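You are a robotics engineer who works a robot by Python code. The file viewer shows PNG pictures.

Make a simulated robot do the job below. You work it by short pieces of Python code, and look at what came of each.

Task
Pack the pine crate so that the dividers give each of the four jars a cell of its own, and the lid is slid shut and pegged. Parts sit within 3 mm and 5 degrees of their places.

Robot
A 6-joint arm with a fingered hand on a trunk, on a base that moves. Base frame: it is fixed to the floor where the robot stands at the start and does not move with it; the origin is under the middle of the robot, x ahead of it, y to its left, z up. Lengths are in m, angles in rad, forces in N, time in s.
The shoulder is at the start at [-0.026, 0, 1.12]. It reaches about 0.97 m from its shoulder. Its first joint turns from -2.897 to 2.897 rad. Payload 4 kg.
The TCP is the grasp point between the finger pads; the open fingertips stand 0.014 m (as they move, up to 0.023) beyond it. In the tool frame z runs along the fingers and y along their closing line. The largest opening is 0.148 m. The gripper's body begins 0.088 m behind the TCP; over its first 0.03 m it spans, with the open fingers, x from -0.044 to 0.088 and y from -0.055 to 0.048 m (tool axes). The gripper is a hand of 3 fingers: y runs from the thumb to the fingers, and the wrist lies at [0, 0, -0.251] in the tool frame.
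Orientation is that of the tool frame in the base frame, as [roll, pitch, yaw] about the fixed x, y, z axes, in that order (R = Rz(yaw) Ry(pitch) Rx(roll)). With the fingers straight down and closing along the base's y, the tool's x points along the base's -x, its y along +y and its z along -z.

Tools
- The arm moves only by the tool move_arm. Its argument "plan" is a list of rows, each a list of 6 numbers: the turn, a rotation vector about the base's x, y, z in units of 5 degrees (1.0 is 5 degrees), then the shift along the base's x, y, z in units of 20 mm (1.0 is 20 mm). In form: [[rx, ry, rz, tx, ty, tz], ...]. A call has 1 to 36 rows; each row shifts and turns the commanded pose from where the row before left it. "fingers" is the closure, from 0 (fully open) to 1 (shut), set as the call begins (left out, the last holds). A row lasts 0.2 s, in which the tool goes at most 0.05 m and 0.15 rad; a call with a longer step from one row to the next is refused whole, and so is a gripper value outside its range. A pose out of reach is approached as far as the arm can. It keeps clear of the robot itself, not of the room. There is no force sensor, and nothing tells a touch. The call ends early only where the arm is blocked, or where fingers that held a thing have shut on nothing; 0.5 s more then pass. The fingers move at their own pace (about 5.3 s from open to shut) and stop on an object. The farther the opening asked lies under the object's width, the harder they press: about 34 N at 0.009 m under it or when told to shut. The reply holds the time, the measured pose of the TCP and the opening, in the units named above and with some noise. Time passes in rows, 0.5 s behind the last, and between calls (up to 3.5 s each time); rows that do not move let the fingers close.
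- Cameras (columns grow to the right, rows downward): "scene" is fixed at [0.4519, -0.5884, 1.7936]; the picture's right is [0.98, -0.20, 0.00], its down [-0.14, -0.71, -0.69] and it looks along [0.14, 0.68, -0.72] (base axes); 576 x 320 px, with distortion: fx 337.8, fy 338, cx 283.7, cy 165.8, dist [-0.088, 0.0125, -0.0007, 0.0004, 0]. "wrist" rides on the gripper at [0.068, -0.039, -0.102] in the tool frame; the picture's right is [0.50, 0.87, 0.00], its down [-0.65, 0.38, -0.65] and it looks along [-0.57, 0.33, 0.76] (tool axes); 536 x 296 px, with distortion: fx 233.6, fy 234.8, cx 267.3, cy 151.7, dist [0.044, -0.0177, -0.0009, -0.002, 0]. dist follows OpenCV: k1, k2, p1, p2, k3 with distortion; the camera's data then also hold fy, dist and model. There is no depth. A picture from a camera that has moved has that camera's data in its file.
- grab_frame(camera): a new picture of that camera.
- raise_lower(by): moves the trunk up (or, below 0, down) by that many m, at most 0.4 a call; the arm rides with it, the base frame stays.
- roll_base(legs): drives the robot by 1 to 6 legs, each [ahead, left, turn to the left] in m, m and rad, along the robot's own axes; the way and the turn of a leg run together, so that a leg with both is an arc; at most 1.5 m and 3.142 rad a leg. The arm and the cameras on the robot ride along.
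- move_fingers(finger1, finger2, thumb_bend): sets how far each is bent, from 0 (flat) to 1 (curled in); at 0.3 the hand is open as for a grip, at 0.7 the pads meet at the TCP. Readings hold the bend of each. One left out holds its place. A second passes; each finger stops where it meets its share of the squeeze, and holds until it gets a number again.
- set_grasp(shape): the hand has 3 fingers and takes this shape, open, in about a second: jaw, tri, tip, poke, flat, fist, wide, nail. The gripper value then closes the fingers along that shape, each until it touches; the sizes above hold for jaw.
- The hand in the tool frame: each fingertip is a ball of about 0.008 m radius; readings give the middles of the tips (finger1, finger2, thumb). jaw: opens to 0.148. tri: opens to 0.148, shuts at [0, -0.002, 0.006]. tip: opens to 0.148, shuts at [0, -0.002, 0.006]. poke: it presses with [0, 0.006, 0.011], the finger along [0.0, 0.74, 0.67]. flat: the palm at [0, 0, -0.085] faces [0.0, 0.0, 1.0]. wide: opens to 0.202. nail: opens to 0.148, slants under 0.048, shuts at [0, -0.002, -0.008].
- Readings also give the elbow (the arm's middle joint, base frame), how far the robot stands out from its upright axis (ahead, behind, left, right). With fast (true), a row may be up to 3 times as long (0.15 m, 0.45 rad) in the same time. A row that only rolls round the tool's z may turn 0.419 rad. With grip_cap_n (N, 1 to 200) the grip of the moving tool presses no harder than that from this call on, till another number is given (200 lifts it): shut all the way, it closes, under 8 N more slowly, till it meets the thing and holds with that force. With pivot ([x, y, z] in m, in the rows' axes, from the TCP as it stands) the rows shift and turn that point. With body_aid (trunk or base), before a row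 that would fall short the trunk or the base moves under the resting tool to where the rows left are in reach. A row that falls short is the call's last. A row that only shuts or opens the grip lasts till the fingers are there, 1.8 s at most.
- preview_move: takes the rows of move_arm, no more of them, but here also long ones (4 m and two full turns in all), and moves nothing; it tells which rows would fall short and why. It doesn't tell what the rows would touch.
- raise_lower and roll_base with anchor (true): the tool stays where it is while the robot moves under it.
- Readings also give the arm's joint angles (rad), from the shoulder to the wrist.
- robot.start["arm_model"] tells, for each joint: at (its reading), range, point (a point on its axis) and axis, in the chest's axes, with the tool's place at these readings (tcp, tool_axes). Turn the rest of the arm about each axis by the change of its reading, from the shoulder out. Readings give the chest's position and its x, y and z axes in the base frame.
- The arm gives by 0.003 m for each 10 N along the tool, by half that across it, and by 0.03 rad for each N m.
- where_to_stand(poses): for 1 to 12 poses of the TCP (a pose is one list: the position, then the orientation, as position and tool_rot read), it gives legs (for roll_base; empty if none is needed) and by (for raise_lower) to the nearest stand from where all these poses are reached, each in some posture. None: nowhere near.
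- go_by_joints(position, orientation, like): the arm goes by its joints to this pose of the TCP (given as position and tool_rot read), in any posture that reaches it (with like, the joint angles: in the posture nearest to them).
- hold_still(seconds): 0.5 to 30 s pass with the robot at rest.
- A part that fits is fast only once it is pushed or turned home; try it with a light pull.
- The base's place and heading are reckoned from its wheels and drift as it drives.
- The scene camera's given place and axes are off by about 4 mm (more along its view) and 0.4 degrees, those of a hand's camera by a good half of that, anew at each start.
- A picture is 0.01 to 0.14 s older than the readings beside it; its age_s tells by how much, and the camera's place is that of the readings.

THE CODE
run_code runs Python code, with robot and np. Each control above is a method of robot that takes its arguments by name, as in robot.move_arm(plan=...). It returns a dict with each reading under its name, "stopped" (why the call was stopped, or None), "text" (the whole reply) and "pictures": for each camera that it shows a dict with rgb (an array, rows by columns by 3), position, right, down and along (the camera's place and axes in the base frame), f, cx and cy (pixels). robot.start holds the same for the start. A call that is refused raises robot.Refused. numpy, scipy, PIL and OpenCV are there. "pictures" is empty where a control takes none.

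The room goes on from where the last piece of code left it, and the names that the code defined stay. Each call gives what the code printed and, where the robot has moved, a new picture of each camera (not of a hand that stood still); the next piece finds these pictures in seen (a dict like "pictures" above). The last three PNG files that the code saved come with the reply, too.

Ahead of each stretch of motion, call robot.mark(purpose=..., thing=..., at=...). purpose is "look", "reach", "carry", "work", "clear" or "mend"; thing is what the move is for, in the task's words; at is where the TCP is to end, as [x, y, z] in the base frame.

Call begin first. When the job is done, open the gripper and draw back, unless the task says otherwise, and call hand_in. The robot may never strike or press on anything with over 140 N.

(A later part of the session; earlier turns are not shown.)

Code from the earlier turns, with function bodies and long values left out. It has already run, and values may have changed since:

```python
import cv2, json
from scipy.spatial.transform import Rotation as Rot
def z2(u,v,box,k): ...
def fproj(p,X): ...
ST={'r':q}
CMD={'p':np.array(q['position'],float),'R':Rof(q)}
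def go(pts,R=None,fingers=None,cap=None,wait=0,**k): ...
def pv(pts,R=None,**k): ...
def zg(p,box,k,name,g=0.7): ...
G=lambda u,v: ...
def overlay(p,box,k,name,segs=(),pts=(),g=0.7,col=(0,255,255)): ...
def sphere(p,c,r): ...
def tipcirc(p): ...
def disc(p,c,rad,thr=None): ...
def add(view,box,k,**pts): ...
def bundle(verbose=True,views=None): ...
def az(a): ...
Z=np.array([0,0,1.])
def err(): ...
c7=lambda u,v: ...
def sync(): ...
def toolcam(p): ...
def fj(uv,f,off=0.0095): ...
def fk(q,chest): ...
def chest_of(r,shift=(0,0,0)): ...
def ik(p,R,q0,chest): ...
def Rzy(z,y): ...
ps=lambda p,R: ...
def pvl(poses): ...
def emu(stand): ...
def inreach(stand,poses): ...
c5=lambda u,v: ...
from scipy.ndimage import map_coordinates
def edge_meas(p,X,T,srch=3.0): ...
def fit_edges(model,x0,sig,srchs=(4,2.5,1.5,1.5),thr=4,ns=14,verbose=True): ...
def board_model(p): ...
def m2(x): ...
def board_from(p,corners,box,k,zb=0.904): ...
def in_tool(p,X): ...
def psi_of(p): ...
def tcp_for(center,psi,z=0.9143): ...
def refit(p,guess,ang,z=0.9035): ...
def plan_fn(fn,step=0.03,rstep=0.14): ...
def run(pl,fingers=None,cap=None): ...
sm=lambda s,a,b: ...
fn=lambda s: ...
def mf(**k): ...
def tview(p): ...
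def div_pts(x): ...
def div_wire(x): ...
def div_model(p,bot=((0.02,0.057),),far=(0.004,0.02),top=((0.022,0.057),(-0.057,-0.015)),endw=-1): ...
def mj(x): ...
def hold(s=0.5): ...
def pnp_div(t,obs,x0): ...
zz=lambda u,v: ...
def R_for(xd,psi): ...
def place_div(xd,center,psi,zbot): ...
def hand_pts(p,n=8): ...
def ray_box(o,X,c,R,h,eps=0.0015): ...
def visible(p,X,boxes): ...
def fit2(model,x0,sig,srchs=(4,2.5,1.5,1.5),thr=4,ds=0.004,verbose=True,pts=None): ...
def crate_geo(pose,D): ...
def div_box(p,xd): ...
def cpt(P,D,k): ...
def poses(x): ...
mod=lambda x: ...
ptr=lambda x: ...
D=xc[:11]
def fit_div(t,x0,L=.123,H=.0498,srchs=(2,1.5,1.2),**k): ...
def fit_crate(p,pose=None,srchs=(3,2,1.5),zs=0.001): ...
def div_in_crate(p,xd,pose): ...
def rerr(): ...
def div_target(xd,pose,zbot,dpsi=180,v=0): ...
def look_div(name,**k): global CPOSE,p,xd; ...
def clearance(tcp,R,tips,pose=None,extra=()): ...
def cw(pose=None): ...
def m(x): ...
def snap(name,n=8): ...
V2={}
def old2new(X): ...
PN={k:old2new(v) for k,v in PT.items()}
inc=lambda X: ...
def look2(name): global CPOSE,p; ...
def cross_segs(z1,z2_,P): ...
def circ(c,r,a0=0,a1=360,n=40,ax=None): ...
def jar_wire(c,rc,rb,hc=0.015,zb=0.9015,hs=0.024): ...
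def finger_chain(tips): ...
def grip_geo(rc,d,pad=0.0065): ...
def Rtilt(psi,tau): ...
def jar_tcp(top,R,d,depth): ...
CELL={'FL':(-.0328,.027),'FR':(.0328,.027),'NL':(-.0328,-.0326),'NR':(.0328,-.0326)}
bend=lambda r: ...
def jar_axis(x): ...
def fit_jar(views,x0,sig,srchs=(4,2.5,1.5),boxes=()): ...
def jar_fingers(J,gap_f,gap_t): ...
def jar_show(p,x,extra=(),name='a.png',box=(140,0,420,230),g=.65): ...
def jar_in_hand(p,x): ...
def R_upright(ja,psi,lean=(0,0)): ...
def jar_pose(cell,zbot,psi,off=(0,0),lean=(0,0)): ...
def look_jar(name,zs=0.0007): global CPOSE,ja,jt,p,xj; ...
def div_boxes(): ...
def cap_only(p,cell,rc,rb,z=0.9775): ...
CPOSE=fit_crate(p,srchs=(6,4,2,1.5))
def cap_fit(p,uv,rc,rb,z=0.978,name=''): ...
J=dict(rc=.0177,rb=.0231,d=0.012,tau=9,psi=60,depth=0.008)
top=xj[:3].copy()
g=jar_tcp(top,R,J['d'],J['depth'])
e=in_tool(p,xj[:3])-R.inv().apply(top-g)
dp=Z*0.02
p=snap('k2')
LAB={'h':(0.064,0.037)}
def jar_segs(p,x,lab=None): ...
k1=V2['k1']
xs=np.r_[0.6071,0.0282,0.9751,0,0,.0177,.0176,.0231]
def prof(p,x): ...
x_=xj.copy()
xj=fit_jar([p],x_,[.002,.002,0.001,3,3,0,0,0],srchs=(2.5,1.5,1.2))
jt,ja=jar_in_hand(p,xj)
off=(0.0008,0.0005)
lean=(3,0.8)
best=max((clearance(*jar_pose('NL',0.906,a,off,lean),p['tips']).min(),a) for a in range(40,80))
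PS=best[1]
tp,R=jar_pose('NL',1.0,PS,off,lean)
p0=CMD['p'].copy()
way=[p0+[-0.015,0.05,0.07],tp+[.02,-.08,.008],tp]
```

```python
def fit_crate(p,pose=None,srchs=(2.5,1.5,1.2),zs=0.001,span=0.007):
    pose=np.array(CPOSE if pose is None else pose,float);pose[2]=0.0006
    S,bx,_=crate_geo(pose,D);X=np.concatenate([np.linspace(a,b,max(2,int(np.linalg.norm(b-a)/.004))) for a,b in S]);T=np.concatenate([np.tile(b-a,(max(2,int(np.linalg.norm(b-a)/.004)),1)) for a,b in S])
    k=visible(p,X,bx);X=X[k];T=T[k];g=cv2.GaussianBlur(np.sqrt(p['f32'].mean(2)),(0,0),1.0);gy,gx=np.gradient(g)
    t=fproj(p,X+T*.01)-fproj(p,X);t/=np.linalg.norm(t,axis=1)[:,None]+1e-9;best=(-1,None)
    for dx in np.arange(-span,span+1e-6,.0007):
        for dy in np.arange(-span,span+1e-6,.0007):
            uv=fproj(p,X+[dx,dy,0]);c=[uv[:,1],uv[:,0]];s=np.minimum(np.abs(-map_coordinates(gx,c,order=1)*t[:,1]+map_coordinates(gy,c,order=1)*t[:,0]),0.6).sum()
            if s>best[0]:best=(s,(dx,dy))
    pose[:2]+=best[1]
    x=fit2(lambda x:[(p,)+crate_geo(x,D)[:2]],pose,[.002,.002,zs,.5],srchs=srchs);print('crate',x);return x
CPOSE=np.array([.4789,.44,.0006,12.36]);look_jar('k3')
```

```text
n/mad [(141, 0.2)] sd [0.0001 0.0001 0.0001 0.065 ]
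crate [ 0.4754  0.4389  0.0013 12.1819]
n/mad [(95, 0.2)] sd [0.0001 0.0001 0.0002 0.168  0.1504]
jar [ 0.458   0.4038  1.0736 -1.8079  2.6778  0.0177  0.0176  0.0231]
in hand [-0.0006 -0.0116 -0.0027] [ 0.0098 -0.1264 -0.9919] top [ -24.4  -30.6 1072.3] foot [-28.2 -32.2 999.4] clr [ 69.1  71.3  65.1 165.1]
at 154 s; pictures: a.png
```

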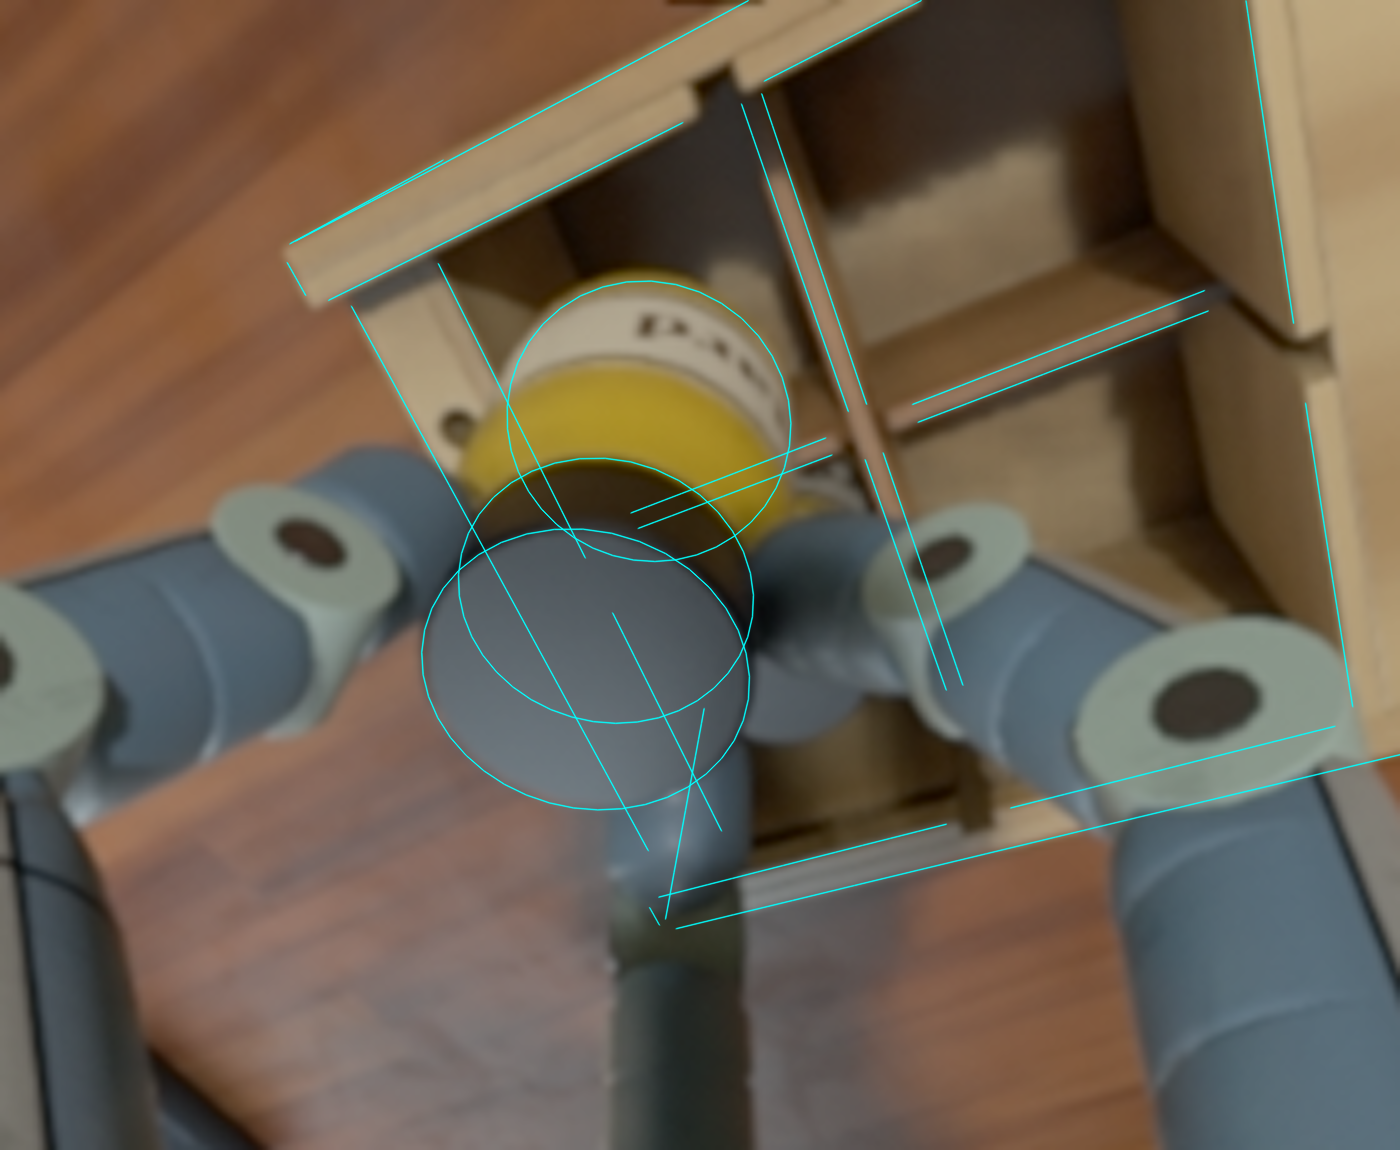

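```python
tp,R=jar_pose('NL',0.958,PS,(0.0015,0.0005),lean)
go([tp+Z*0.03,tp],R,step=0.008,rad=0.004,rspan=(0,0.3))
look_jar('k4')
```

```text
t 155.8 stop None pos [0.4632, 0.4111, 1.0281] err mm [ 1.2 -0.2  0.6] psi 47.54 rot err deg [ 0.05 -0.22  0.37] 
  w 0.0303 bend [0.65, 0.65, 0.56] tips [[0.0144, 0.0089, 0.0074], [-0.0141, 0.0083, 0.0074], [-0.0008, -0.0341, 0.0067]] q [-0.628, 0.578, 0.0, 1.314, -0.03, 1.309, 0.168]
n/mad [(142, 0.2)] sd [0.     0.0001 0.0001 0.0533]
crate [ 0.4763  0.439   0.0005 12.0402]
n/mad [(94, 0.19)] sd [0.0001 0.0001 0.0002 0.154  0.1492]
jar [ 0.4551  0.4028  1.0321 -1.6876  2.8663  0.0177  0.0176  0.0231]
in hand [-0.0006 -0.0116 -0.0026] [ 0.0118 -0.1218 -0.9925] top [ -28.3  -31.1 1031.6] foot [-32.3 -32.4 958.7] clr [ 38.7  34.9  25.6 124.8]
at 156 s; pictures: scene, wrist, a.png
```

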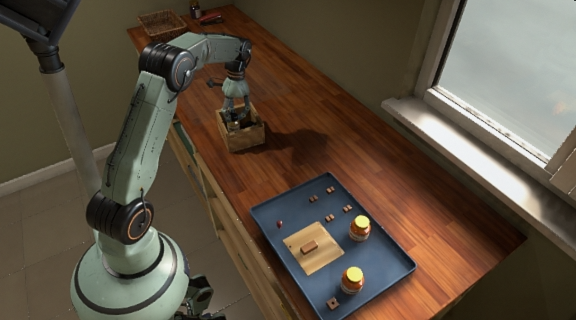

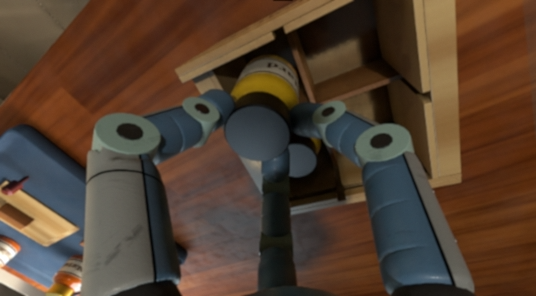

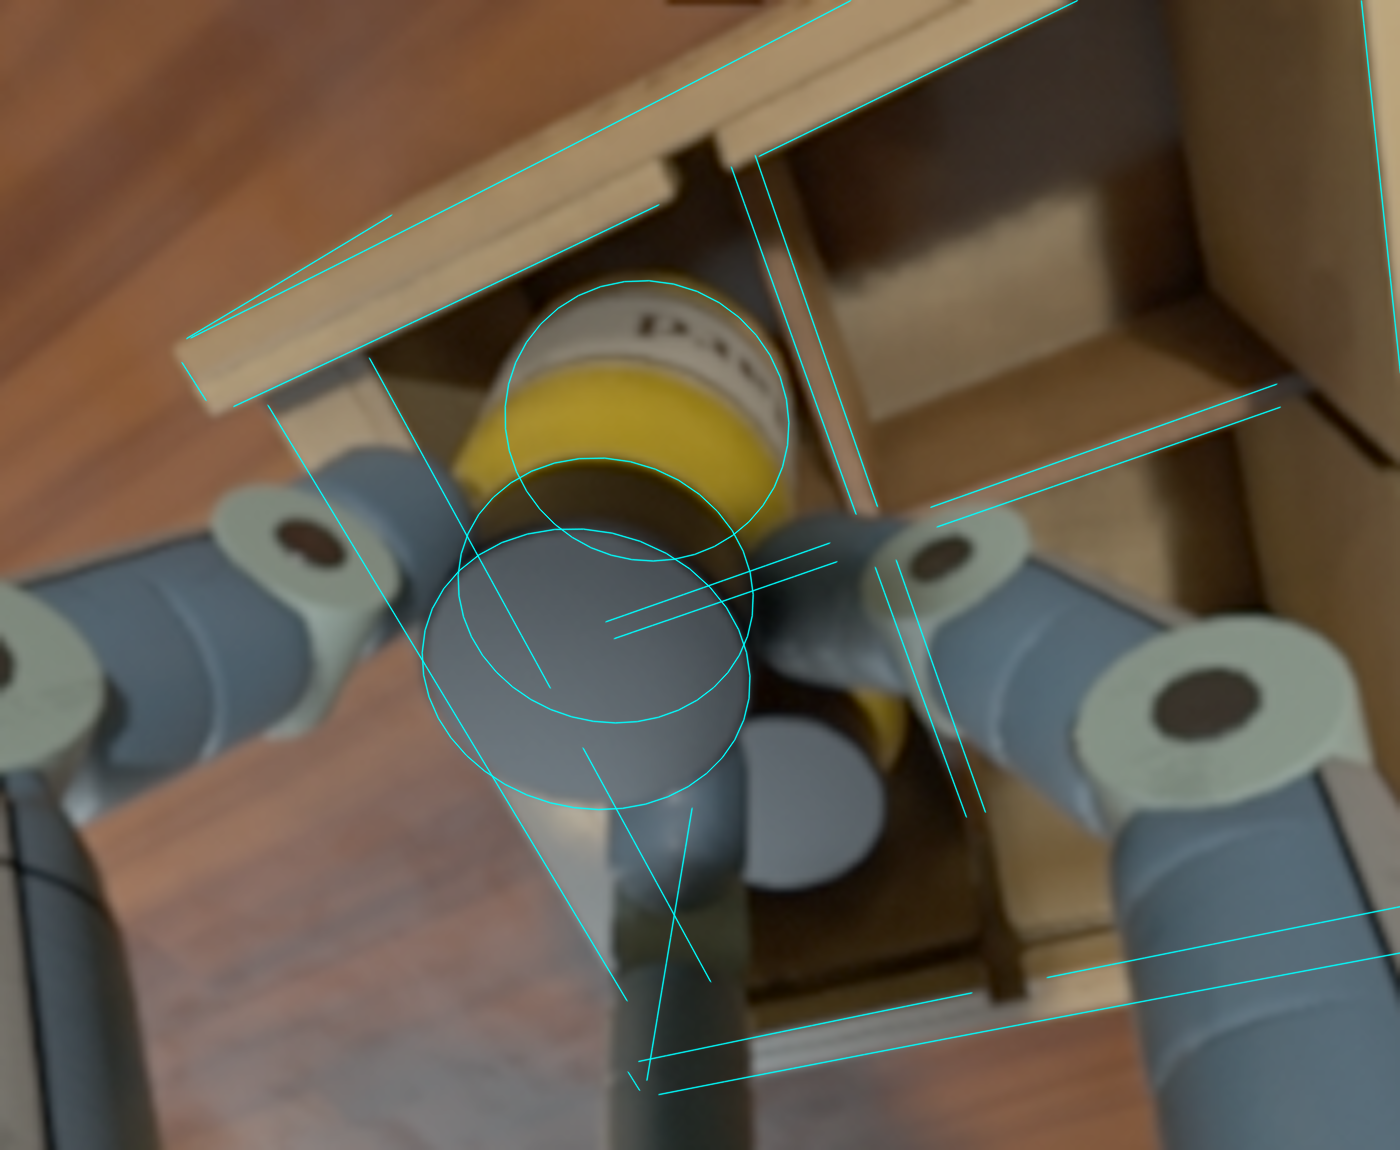

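```python
tp=CMD['p']-Z*0.0525;print(clearance(tp,CMD['R'],p['tips'])*1000)
go([tp],step=0.007)
look_jar('k5')
robot.mark(purpose='clear',thing='near small jar',at=list(map(float,tp+Z*0.06)))
f=jar_fingers(J,0.005,0);mf(finger1=f['finger1'],finger2=f['finger2'])
p0=CMD['p'].copy()
go([p0+az(PS+180)*0.002+Z*0.006,p0+az(PS+180)*0.002+Z*0.06],step=0.015,rad=0.002)
p=snap('k6');CPOSE=fit_crate(p)
def cell_caps(p,cells):
    out=[]
    for c in cells:
        rc,rb=(.0177,.0231) if c[0]=='N' else (.0214,.0297)
        x=cap_fit(p,fproj(p,cw()(*CELL[c],0.978)),rc,rb,name=c);out.append(circ(x[:3],rc))
    overlay(p,(120,0,440,230),4,'a.png',out+crate_geo(CPOSE,D)[0],g=.55)
cell_caps(p,['NL','NR'])
```

```text
[25.4604  9.8558  2.5932 72.3344]
t 158.2 stop None pos [0.4644, 0.4119, 0.9753] err mm [2.4 0.6 0.3] psi 47.49 rot err deg [ 0.05 -0.22  0.31] 
  w 0.0307 bend [0.66, 0.64, 0.56] tips [[0.0131, 0.008, 0.0064], [-0.0147, 0.0077, 0.0082], [-0.0007, -0.0354, 0.0052]] q [-0.621, 0.634, 0.0, 1.374, -0.033, 1.192, 0.166]
n/mad [(153, 0.4)] sd [0.     0.     0.0001 0.0473]
crate [ 0.4772  0.4398  0.0014 11.9702]
n/mad [(68, 0.16)] sd [0.0001 0.0001 0.0002 0.4053 0.2701]
jar [0.4553 0.4009 0.9799 0.9148 4.4414 0.0177 0.0176 0.0231]
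in hand [-0.002  -0.0129 -0.0028] [-0.0393 -0.1359 -0.9899] top [-29.5 -33.6 978.5] foot [-34.8 -31.2 905.8] clr [26.7  8.5  0.8 71.4]
t 159.5 stop None pos [0.4629, 0.4105, 0.9754] err mm [ 0.9 -0.8  0.4] psi 47.49 rot err deg [ 0.05 -0.22  0.31] 
  w 0.0341 bend [0.62, 0.64, 0.56] tips [[0.0188, 0.0108, 0.0066], [-0.0147, 0.01, 0.0084], [0.0004, -0.0342, 0.0063]] q [-0.621, 0.634, 0.0, 1.374, -0.031, 1.194, 0.166]
t 161.2 stop None pos [0.4631, 0.4088, 1.0338] err mm [ 2.4 -1.  -1.2] psi 47.54 rot err deg [ 0.05 -0.22  0.37] 
  w 0.0343 bend [0.62, 0.62, 0.56] tips [[0.0185, 0.0114, 0.006], [-0.0198, 0.0111, 0.0054], [0.0004, -0.0342, 0.0063]] q [-0.63, 0.564, 0.0, 1.316, -0.03, 1.319, 0.169]
n/mad [(157, 0.2)] sd [0.     0.0001 0.0001 0.0549]
crate [ 0.4763  0.4396  0.0009 12.0603]
n/mad [(61, 0.29)] sd [0.0002 0.0001 0.0005]
NL [-32.9 -33.3 976.4]
n/mad [(12, 0.41)] sd [0.0009 0.0002 0.001 ]
NR [ 33.7 -30.9 976.7]
at 161 s; pictures: scene, wrist, a.png
```

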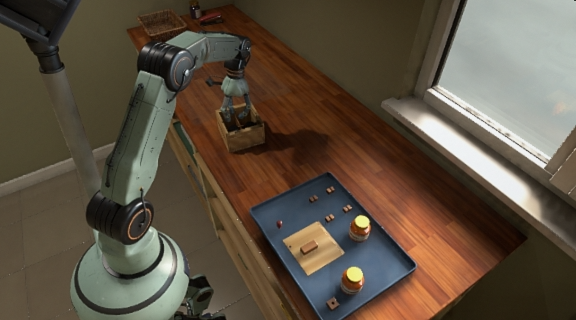

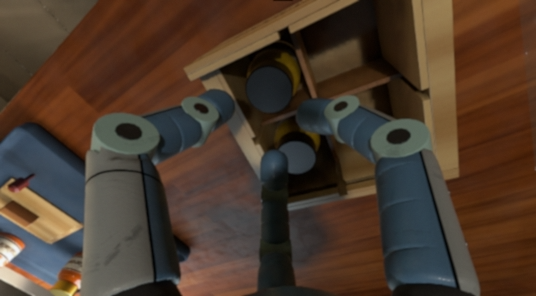

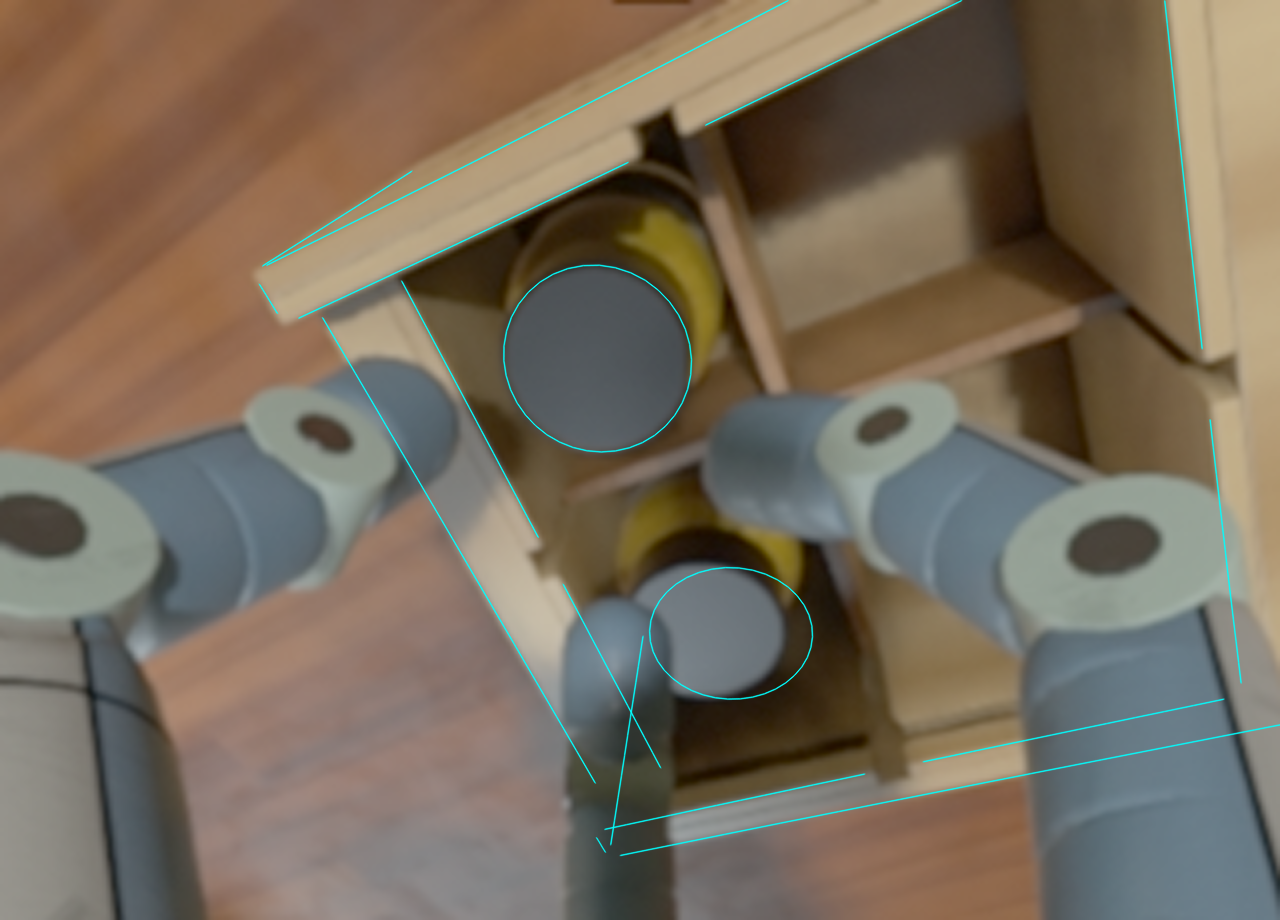

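```python
x_=cap_fit(p,z2(705,632,(120,0),4),.0177,.0231,z=0.9775,name='NR')
for c,psis in(('FL',(-38,-33,-28)),('FR',(-123,-118,-114,-112))):
    for d,tau in((0.015,9),(0.017,10)):
        sg_=1 if c=='FL' else -1
        print(c,d,tau,[(a,round(1000*clearance(jar_tcp(cw()(CELL[c][0]+sg_*.001,CELL[c][1]-.001,0.979),Rtilt(a,tau),d,0.0075),Rtilt(a,tau),grip_geo(.0214,d,.0055)[0]).min(),1)) for a in psis])
for a in(-112,-114,-116,-118):
    R_=Rtilt(a,10);print(a,[ik(jar_tcp(cw()(*CELL['FR'],z),R_,.017,.0075),R_,[-.6,.6,0,1.3,0,1.2,2.9],chest_of(ST['r']))[0].round(3) for z in(0.978,1.075)])
J=dict(rc=.0214,rb=.0297,d=0.017,tau=10,psi=-33,depth=0.008)
top=np.r_[PN['jA'][:2],0.975];R=Rtilt(J['psi'],J['tau']);g=jar_tcp(top,R,J['d'],J['depth'])
robot.mark(purpose='reach',thing='near large jar',at=list(map(float,g)))
way=[[0.61,0.08,1.04],g+Z*0.035];pv(way+[g],R,step=0.04,rspan=(0,0.9))
go(way,R,step=0.045,rspan=(0,0.9))
p=snap('n0');xj=fit_jar([p],np.r_[top,0,0,.0214,.0166,.0297],[.002,.002,0.0005,0,0,0,0,0],srchs=(7,4,2.5,1.5));jar_show(p,xj)
```

```text
n/mad [(28, 0.02)] sd [0.0005 0.0002 0.0007]
NR [ 31.2 -36.5 977. ]
FL 0.015 9 [(-38, np.float64(-0.5)), (-33, np.float64(1.2)), (-28, np.float64(-0.2))]
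FL 0.017 10 [(-38, np.float64(0.3)), (-33, np.float64(1.9)), (-28, np.float64(0.5))]
FR 0.015 9 [(-123, np.float64(1.3)), (-118, np.float64(-0.4)), (-114, np.float64(-1.7)), (-112, np.float64(-2.2))]
FR 0.017 10 [(-123, np.float64(2.0)), (-118, np.float64(0.3)), (-114, np.float64(-0.8)), (-112, np.float64(-1.4))]
-112 [array([-0.627,  0.563,  0.   ,  1.512, -0.061,  0.785,  2.964]), array([-0.642,  0.458,  0.   ,  1.396, -0.056,  1.006,  2.964])]
-114 [array([-0.631,  0.562,  0.   ,  1.514, -0.071,  0.783,  3.009]), array([-0.645,  0.457,  0.   ,  1.398, -0.064,  1.005,  3.007])]
-116 [array([-0.635,  0.561,  0.   ,  1.515, -0.081,  0.782,  3.054]), array([-0.649,  0.457,  0.   ,  1.399, -0.073,  1.003,  3.049])]
-118 [array([-0.639,  0.561,  0.   ,  1.517, -0.091,  0.781,  3.099]), array([-0.653,  0.456,  0.   ,  1.401, -0.081,  1.002,  3.092])]
every row is in reach
fingertips at the last pose, as now bent (base frame): [[0.747, -0.235, 0.962], [0.726, -0.267, 0.962], [0.699, -0.227, 0.969]]
t 165.2 stop None pos [0.7278, -0.247, 1.005] err mm [ 0.4 -2.   0. ] psi -32.95 rot err deg [ 0.13 -0.22  0.01] 
  w 0.0343 bend [0.62, 0.62, 0.56] tips [[0.0185, 0.0114, 0.006], [-0.0198, 0.0111, 0.0054], [0.0004, -0.0342, 0.0063]] q [0.726, 0.766, 0.0, 1.044, 0.131, 1.4, 0.168]
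n/mad [(87, 0.29)] sd [0.0001 0.0001 0.0003]
jar [ 0.7099 -0.235   0.9724  0.      0.      0.0214  0.0166  0.0297]
at 165 s; pictures: scene, wrist, a.png
```

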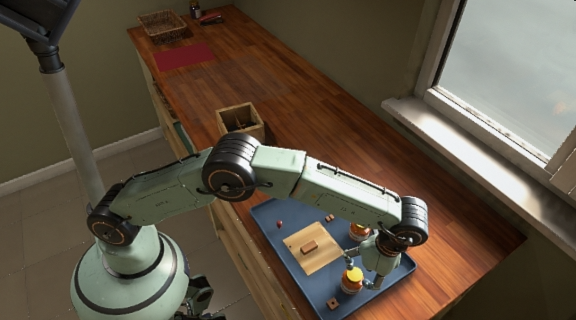

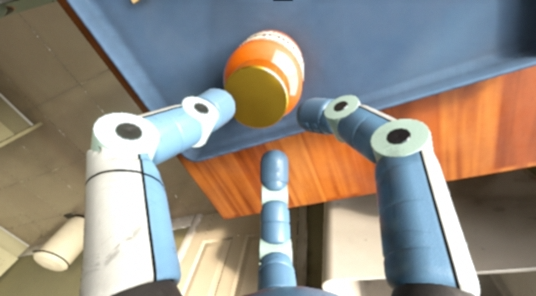

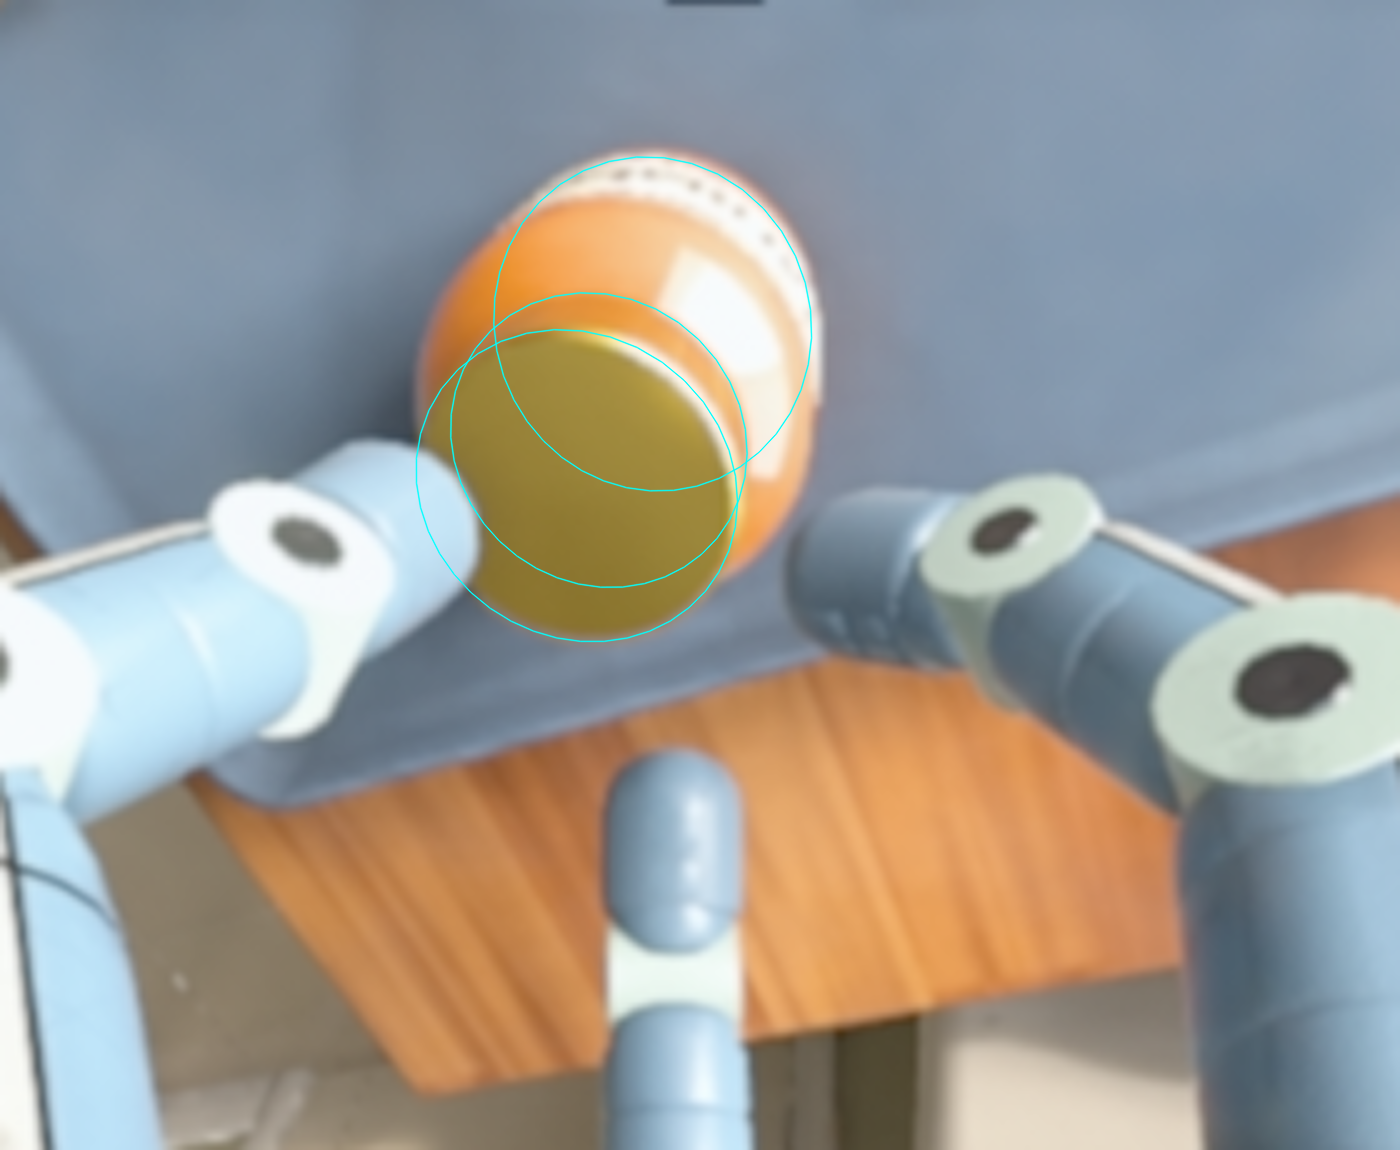

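```python
xj=fit_jar([p],np.r_[xj[:2],.9745,0,0,.0212,.0166,.0295],[.002,.002,0,0,0,.0005,0,.0005],srchs=(2.5,1.5))
mf(**jar_fingers(J,0.0045,0.006))
top=xj[:3].copy();g=jar_tcp(top,R,J['d'],J['depth'])
go([g+Z*0.022,g],step=0.008,rad=0.005,cap=18)
p=snap('n1');xj=fit_jar([p],xj,[.002,.002,0.0003,0,0,.0005,.001,.0005]);e=in_tool(p,xj[:3])-R.inv().apply(top-g);print('off',e*1000)
print(prof(p,xj));jar_show(p,xj,tipcirc(p))
```

```text
n/mad [(93, 0.36)] sd [0.0001 0.0001 0.0001 0.0001]
jar [ 0.7103 -0.2342  0.9745  0.      0.      0.021   0.0166  0.0294]
t 166.1 stop None pos [0.728, -0.2461, 1.0038] err mm [ 0.6 -1.1 -1.2] psi -32.86 rot err deg [ 0.   -0.2   0.12] 
  w 0.0501 bend [0.63, 0.63, 0.46] tips [[0.0182, 0.0099, 0.0061], [-0.018, 0.0101, 0.0064], [0.0007, -0.0522, 0.0063]] q [0.724, 0.764, 0.0, 1.049, 0.129, 1.396, 0.168]
t 167.8 stop None pos [0.727, -0.2446, 0.9685] err mm [ 1.8 -0.7 -1. ] psi -32.84 rot err deg [ 0.1  -0.27  0.12] 
  w 0.0501 bend [0.63, 0.63, 0.46] tips [[0.0182, 0.0099, 0.0061], [-0.018, 0.0101, 0.0064], [0.0007, -0.0522, 0.0063]] q [0.716, 0.794, 0.0, 1.096, 0.133, 1.318, 0.166]
n/mad [(110, 0.27)] sd [0.0001 0.0003 0.0004 0.0001 0.0004 0.0002]
jar [ 0.709  -0.2363  0.9747  0.      0.      0.0215  0.0143  0.0298]
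off [-2.448  -0.0177 -0.2324]
[(28, 163), (30, 184), (32, 199), (34, 206), (36, 224), (38, 243), (40, 248), (42, 247), (44, 245), (46, 243), (48, 242), (50, 242), (52, 241), (54, 241), (56, 236), (58, 224), (60, 204), (62, 177), (64, 148), (66, 127), (68, 115), (70, 110), (72, 109), (74, 112), (76, 117), (78, 119)]
at 168 s; pictures: scene, wrist, a.png
```

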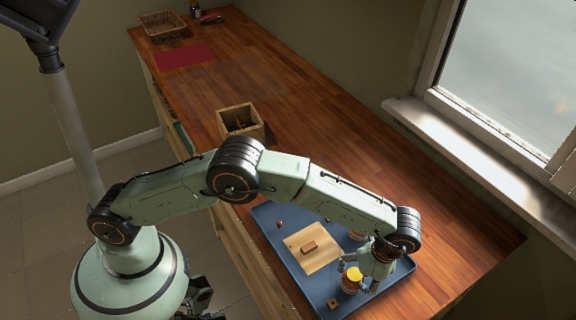

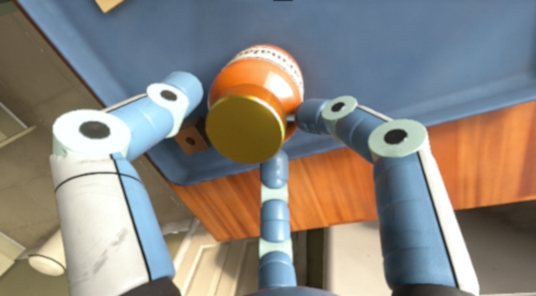

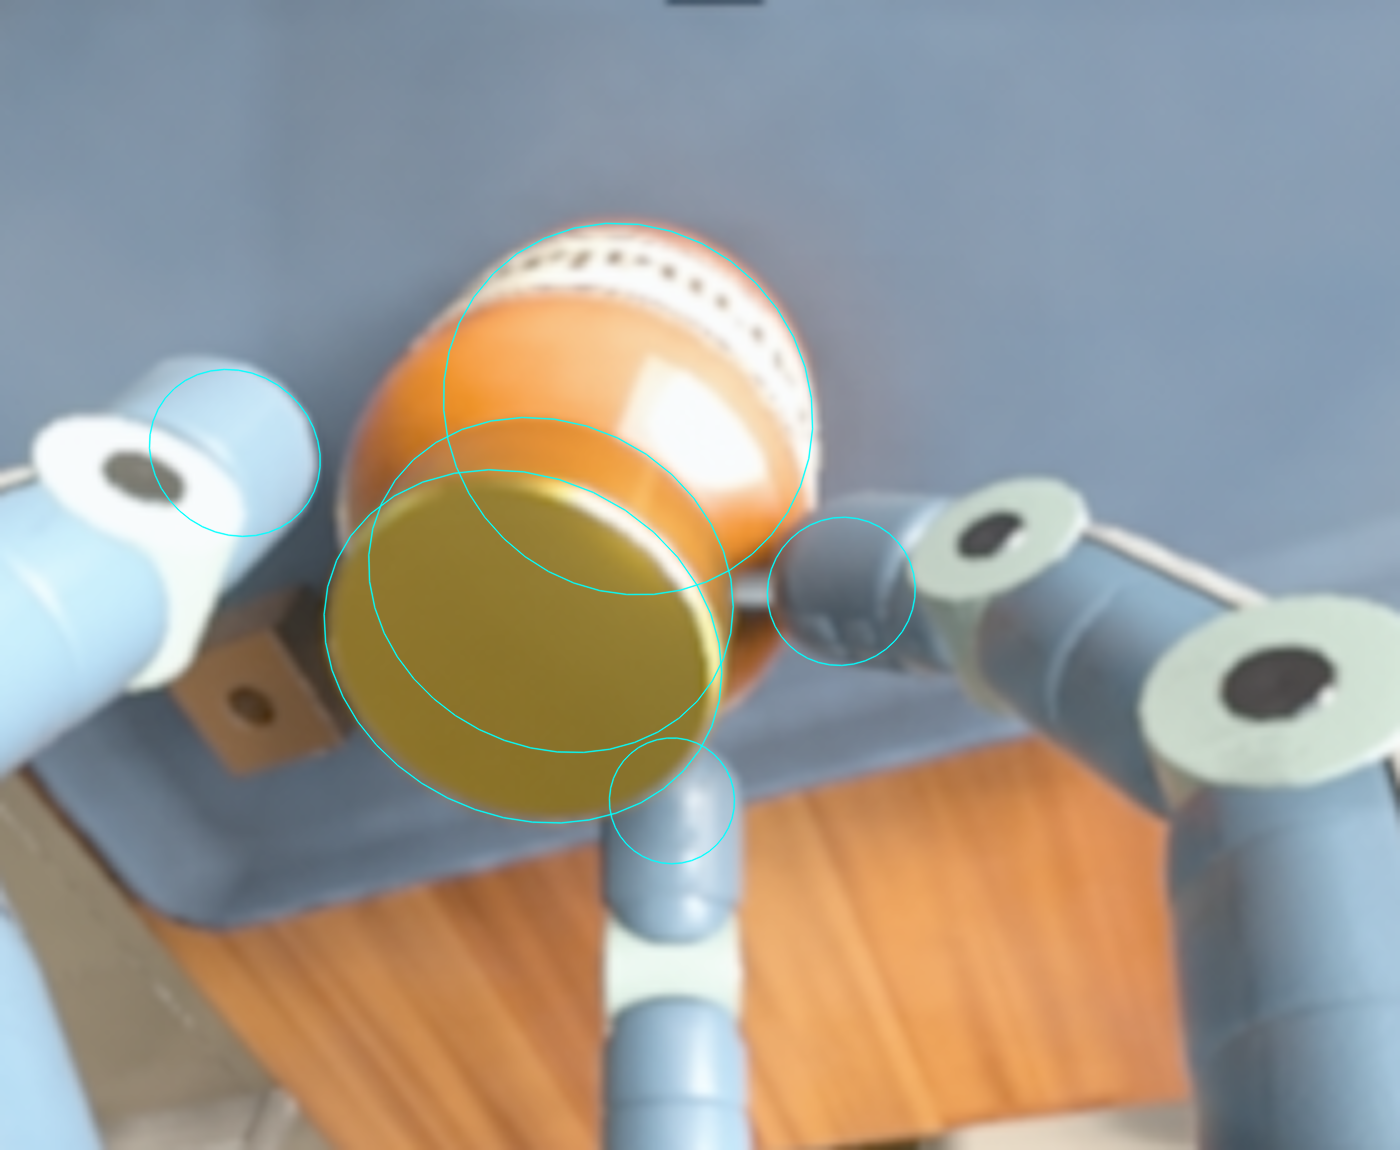

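```python
xj[5:]=[.0214,.0166,.0297];LAB['h']=(0.060,0.0358)
go([CMD['p']+R.apply([-0.0022,0,0])])
mf(**jar_fingers(J,-0.003,-0.004));hold(0.5)
robot.mark(purpose='carry',thing='near large jar',at=list(map(float,cw()(*CELL['FL'],0.975))))
dp=Z*0.018;go([CMD['p']+dp],step=0.006)
p=snap('n2');x_=xj.copy();x_[:3]+=dp;xj=fit_jar([p],x_,[.002,.002,0.001,3,3,0,0,0],srchs=(4,2.5,1.5));jt,ja=jar_in_hand(p,xj);print(jt,ja);jar_show(p,xj)
```

```text
t 168.3 stop None pos [0.7263, -0.2445, 0.9692] err mm [ 2.3  1.2 -0.3] psi -32.84 rot err deg [ 0.1  -0.27  0.12] 
  w 0.0501 bend [0.63, 0.63, 0.46] tips [[0.0182, 0.0099, 0.0061], [-0.018, 0.0101, 0.0064], [0.0007, -0.0522, 0.0063]] q [0.719, 0.792, 0.0, 1.101, 0.133, 1.314, 0.162]
t 169.6 stop None pos [0.7269, -0.2469, 0.9725] err mm [ 2.9 -1.2  3. ] psi -32.85 rot err deg [-0.17 -0.57  0.12] 
  w 0.0367 bend [0.65, 0.65, 0.52] tips [[0.0136, 0.0099, 0.008], [-0.0133, 0.01, 0.0085], [0.0007, -0.041, 0.0064]] q [0.719, 0.787, 0.0, 1.103, 0.131, 1.312, 0.162]
t 170.1 stop None pos [0.727, -0.247, 0.9725] err mm [ 3.  -1.3  3. ] psi -32.85 rot err deg [-0.23 -0.67  0.12] 
  w 0.0368 bend [0.65, 0.65, 0.51] tips [[0.0136, 0.0099, 0.008], [-0.0133, 0.01, 0.0085], [0.0, -0.0406, 0.0051]] q [0.719, 0.785, 0.0, 1.105, 0.129, 1.309, 0.162]
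t 171.1 stop None pos [0.726, -0.246, 0.9865] err mm [ 2.  -0.3 -1. ] psi -32.88 rot err deg [-0.19 -0.29  0.12] 
  w 0.0365 bend [0.65, 0.65, 0.51] tips [[0.0131, 0.0099, 0.008], [-0.0119, 0.01, 0.0081], [0.0, -0.0401, 0.0054]] q [0.723, 0.77, 0.0, 1.091, 0.131, 1.346, 0.162]
n/mad [(95, 0.24)] sd [0.0001 0.0001 0.0002 0.1796 0.216 ]
jar [ 0.7117 -0.2399  0.9903  5.5339  3.6238  0.0214  0.0166  0.0297]
[-0.0018 -0.0138 -0.0004] [-0.0465 -0.0687 -0.9966]
at 171 s; pictures: scene, wrist, a.png
```

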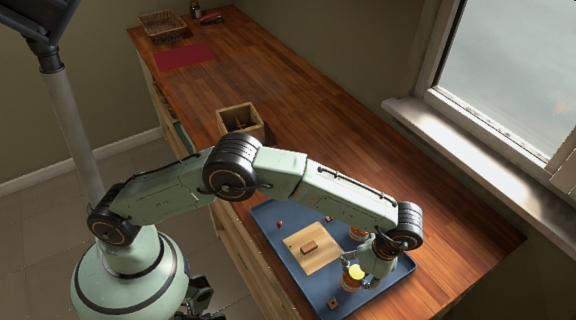

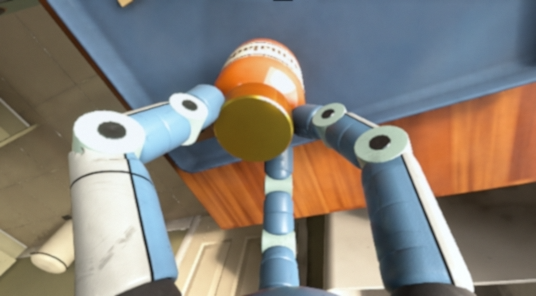

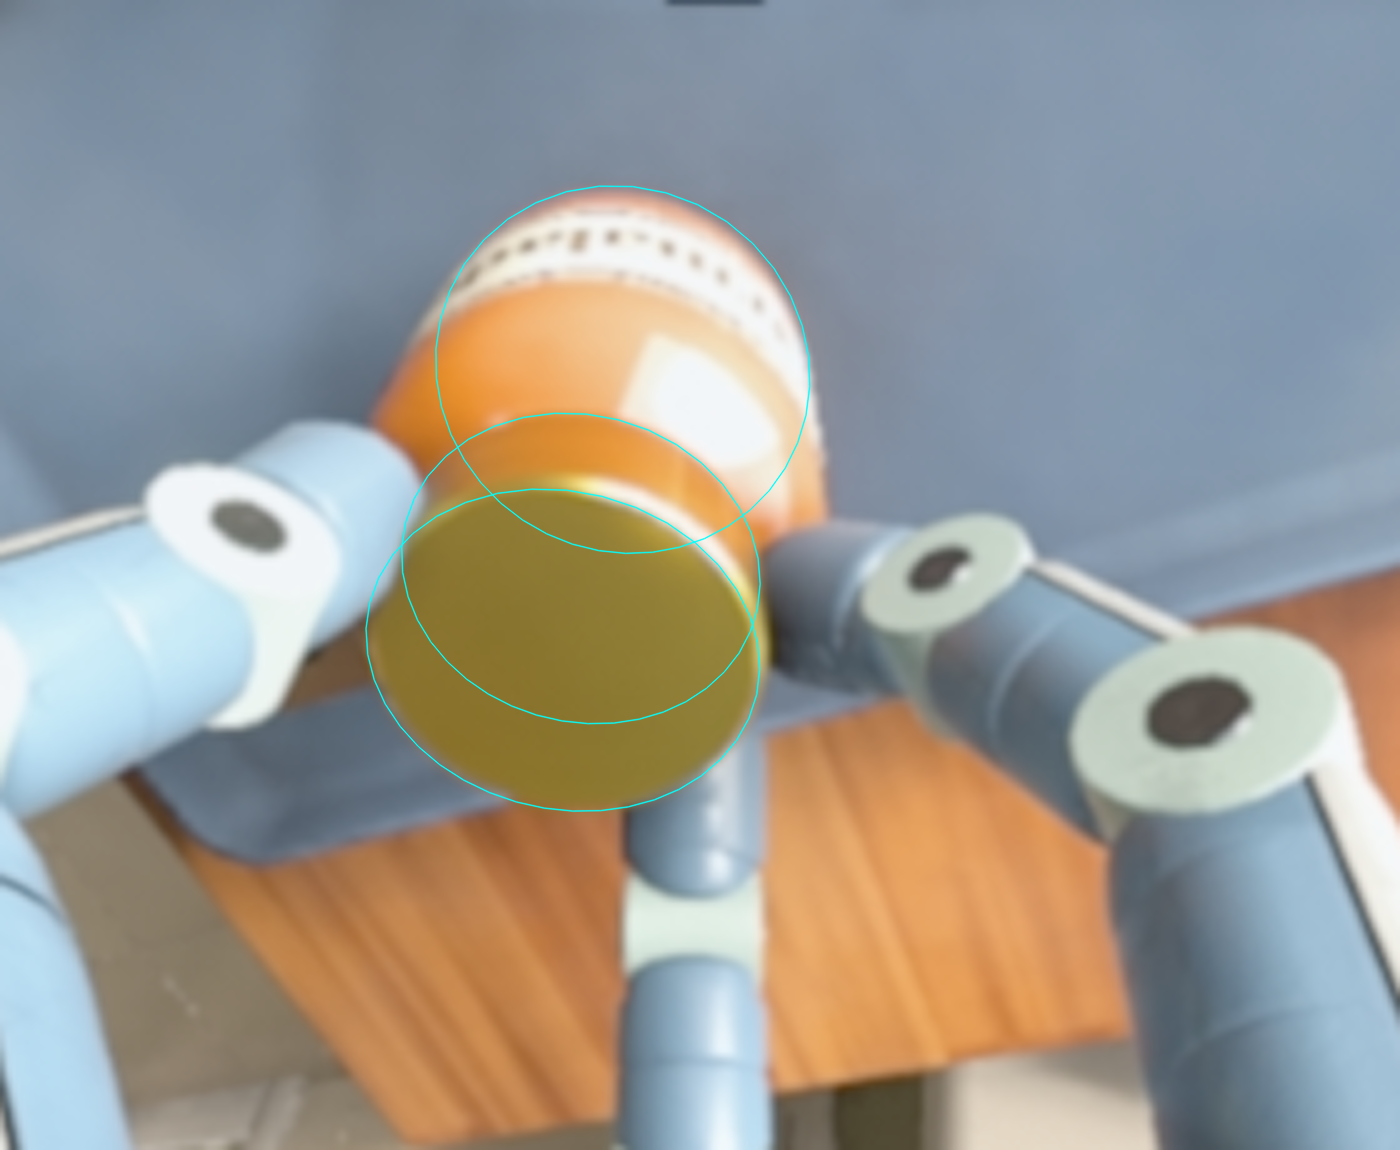

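```python
import inspect
p=snap('A3')
x_=xj.copy()
xj=fit_jar([p],x_,[.001,.001,.0007,1,1,0,0,0],srchs=(2.5,1.5,1.2))
print(jar_in_hand(p,xj)); jar_show(p,xj)
print(p['tips'])
for ps in range(-50,-10,3):
    print(ps,[(clearance(*jar_pose('FL',zb,ps),p['tips'])*1000).round(1) for zb in (0.9055,0.91)])
```

```text
n/mad [(94, 0.21)] sd [0.0001 0.0001 0.0002 0.1606 0.1899]
jar [ 0.7117 -0.2399  0.9903  5.5291  3.6225  0.0214  0.0166  0.0297]
(array([-0.0018, -0.0138, -0.0004]), array([-0.0464, -0.0687, -0.9966]))
[[ 0.0131  0.0099  0.008 ]
 [-0.0119  0.01    0.0081]
 [ 0.     -0.0401  0.0054]]
-50 [array([33. , 12.1, -8.5, 67. ]), array([34.6, 13.1, -7.3, 71.5])]
-47 [array([32.1, 14.4, -7.9, 67.1]), array([32.3, 15.3, -6.6, 71.6])]
-44 [array([29.6, 16.7, -7.2, 67.3]), array([29.9, 17.5, -5.8, 71.8])]
-41 [array([27. , 19. , -6.4, 67.6]), array([27.4, 19.8, -5. , 72.1])]
-38 [array([24.4, 21.4, -5.5, 67.9]), array([25. , 22. , -4.1, 72.4])]
-35 [array([21.8, 23.7, -4.5, 68.3]), array([22.5, 24.2, -3.2, 72.8])]
-32 [array([19.2, 26. , -3.4, 68.7]), array([20. , 26.4, -2.2, 73.1])]
-29 [array([16.5, 28.3, -2.3, 69.1]), array([17.4, 28.6, -1.2, 73.5])]
-26 [array([13.9, 30.5, -2.7, 69.5]), array([14.9, 30.8, -1.7, 73.9])]
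-23 [array([11.3, 32.7, -3.8, 69.9]), array([12.5, 32.9, -2.7, 74.3])]
-20 [array([ 8.8, 34.8, -4.8, 70.3]), array([10. , 34.9, -3.6, 74.6])]
-17 [array([ 6.3, 35.6, -5.7, 70.6]), array([ 7.7, 36.8, -4.6, 74.9])]
-14 [array([ 3.9, 36.4, -6.6, 70.9]), array([ 5.4, 38.4, -5.4, 75.2])]
-11 [array([ 1.6, 37.4, -7.4, 71.1]), array([ 3.1, 39.3, -6.2, 75.4])]
at 171 s; pictures: a.png
```

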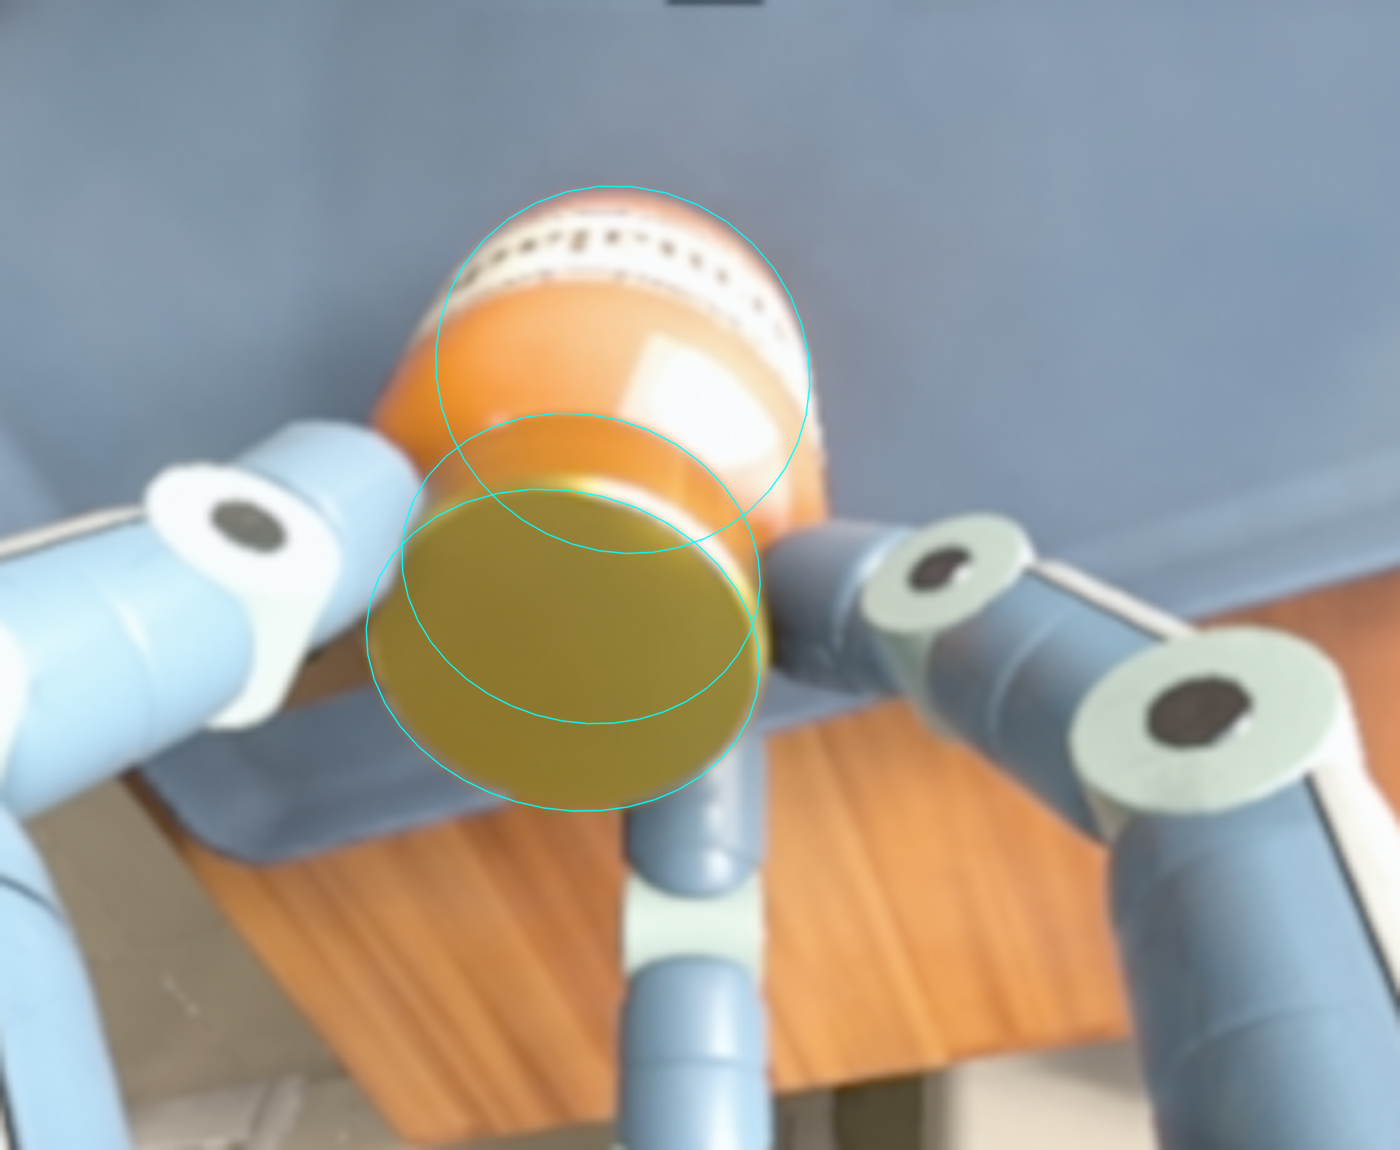

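```python
PS=-28
for ln in (0,1,1.5,2):
  for ps in(-30,-29,-28,-27,-26): print(ln,ps,(clearance(*jar_pose('FL',0.906,ps,(-0.0004*ln,0.0004*ln),(ln,-ln)),p['tips'])*1000).round(1))
g,Rg=jar_pose('FL',1.005,PS)
robot.mark(purpose='carry',thing='near large jar',at=list(jar_pose('FL',0.906,PS)[0]))
p0=CMD['p'].copy()
pts=[p0+Z*0.10+(g-p0)*np.array([.05,.05,0]),g+Z*0.012-(g-p0)*np.array([.1,.1,0]),g]
print(pv(pts,Rg))
```

```text
0 -30 [17.5 27.6 -2.6 69.5]
0 -29 [16.6 28.3 -2.2 69.6]
0 -28 [15.8 29.1 -1.9 69.8]
0 -27 [14.9 29.8 -2.3 69.9]
0 -26 [14.  30.5 -2.6 70. ]
1 -30 [18.6 28.7 -1.3 69.4]
1 -29 [17.7 29.5 -0.9 69.6]
1 -28 [16.8 30.2 -0.5 69.7]
1 -27 [16.  31.  -0.9 69.9]
1 -26 [15.1 31.7 -1.3 70. ]
1.5 -30 [19.1 29.3 -0.6 69.4]
1.5 -29 [18.2 30.  -0.2 69.5]
1.5 -28 [17.4 30.8  0.1 69.7]
1.5 -27 [16.5 31.3 -0.3 69.8]
1.5 -26 [15.6 31.4 -0.6 70. ]
2 -30 [19.6 29.9  0.1 69.3]
2 -29 [18.8 30.2  0.4 69.5]
2 -28 [17.9 30.3  0.8 69.7]
2 -27 [17.  30.5  0.4 69.8]
2 -26 [16.2 30.6  0.1 70. ]
every row is in reach
fingertips at the last pose, as now bent (base frame): [[0.468, 0.46, 1.067], [0.456, 0.438, 1.069], [0.418, 0.472, 1.074]]
None
at 171 s; pictures: scene, wrist
```

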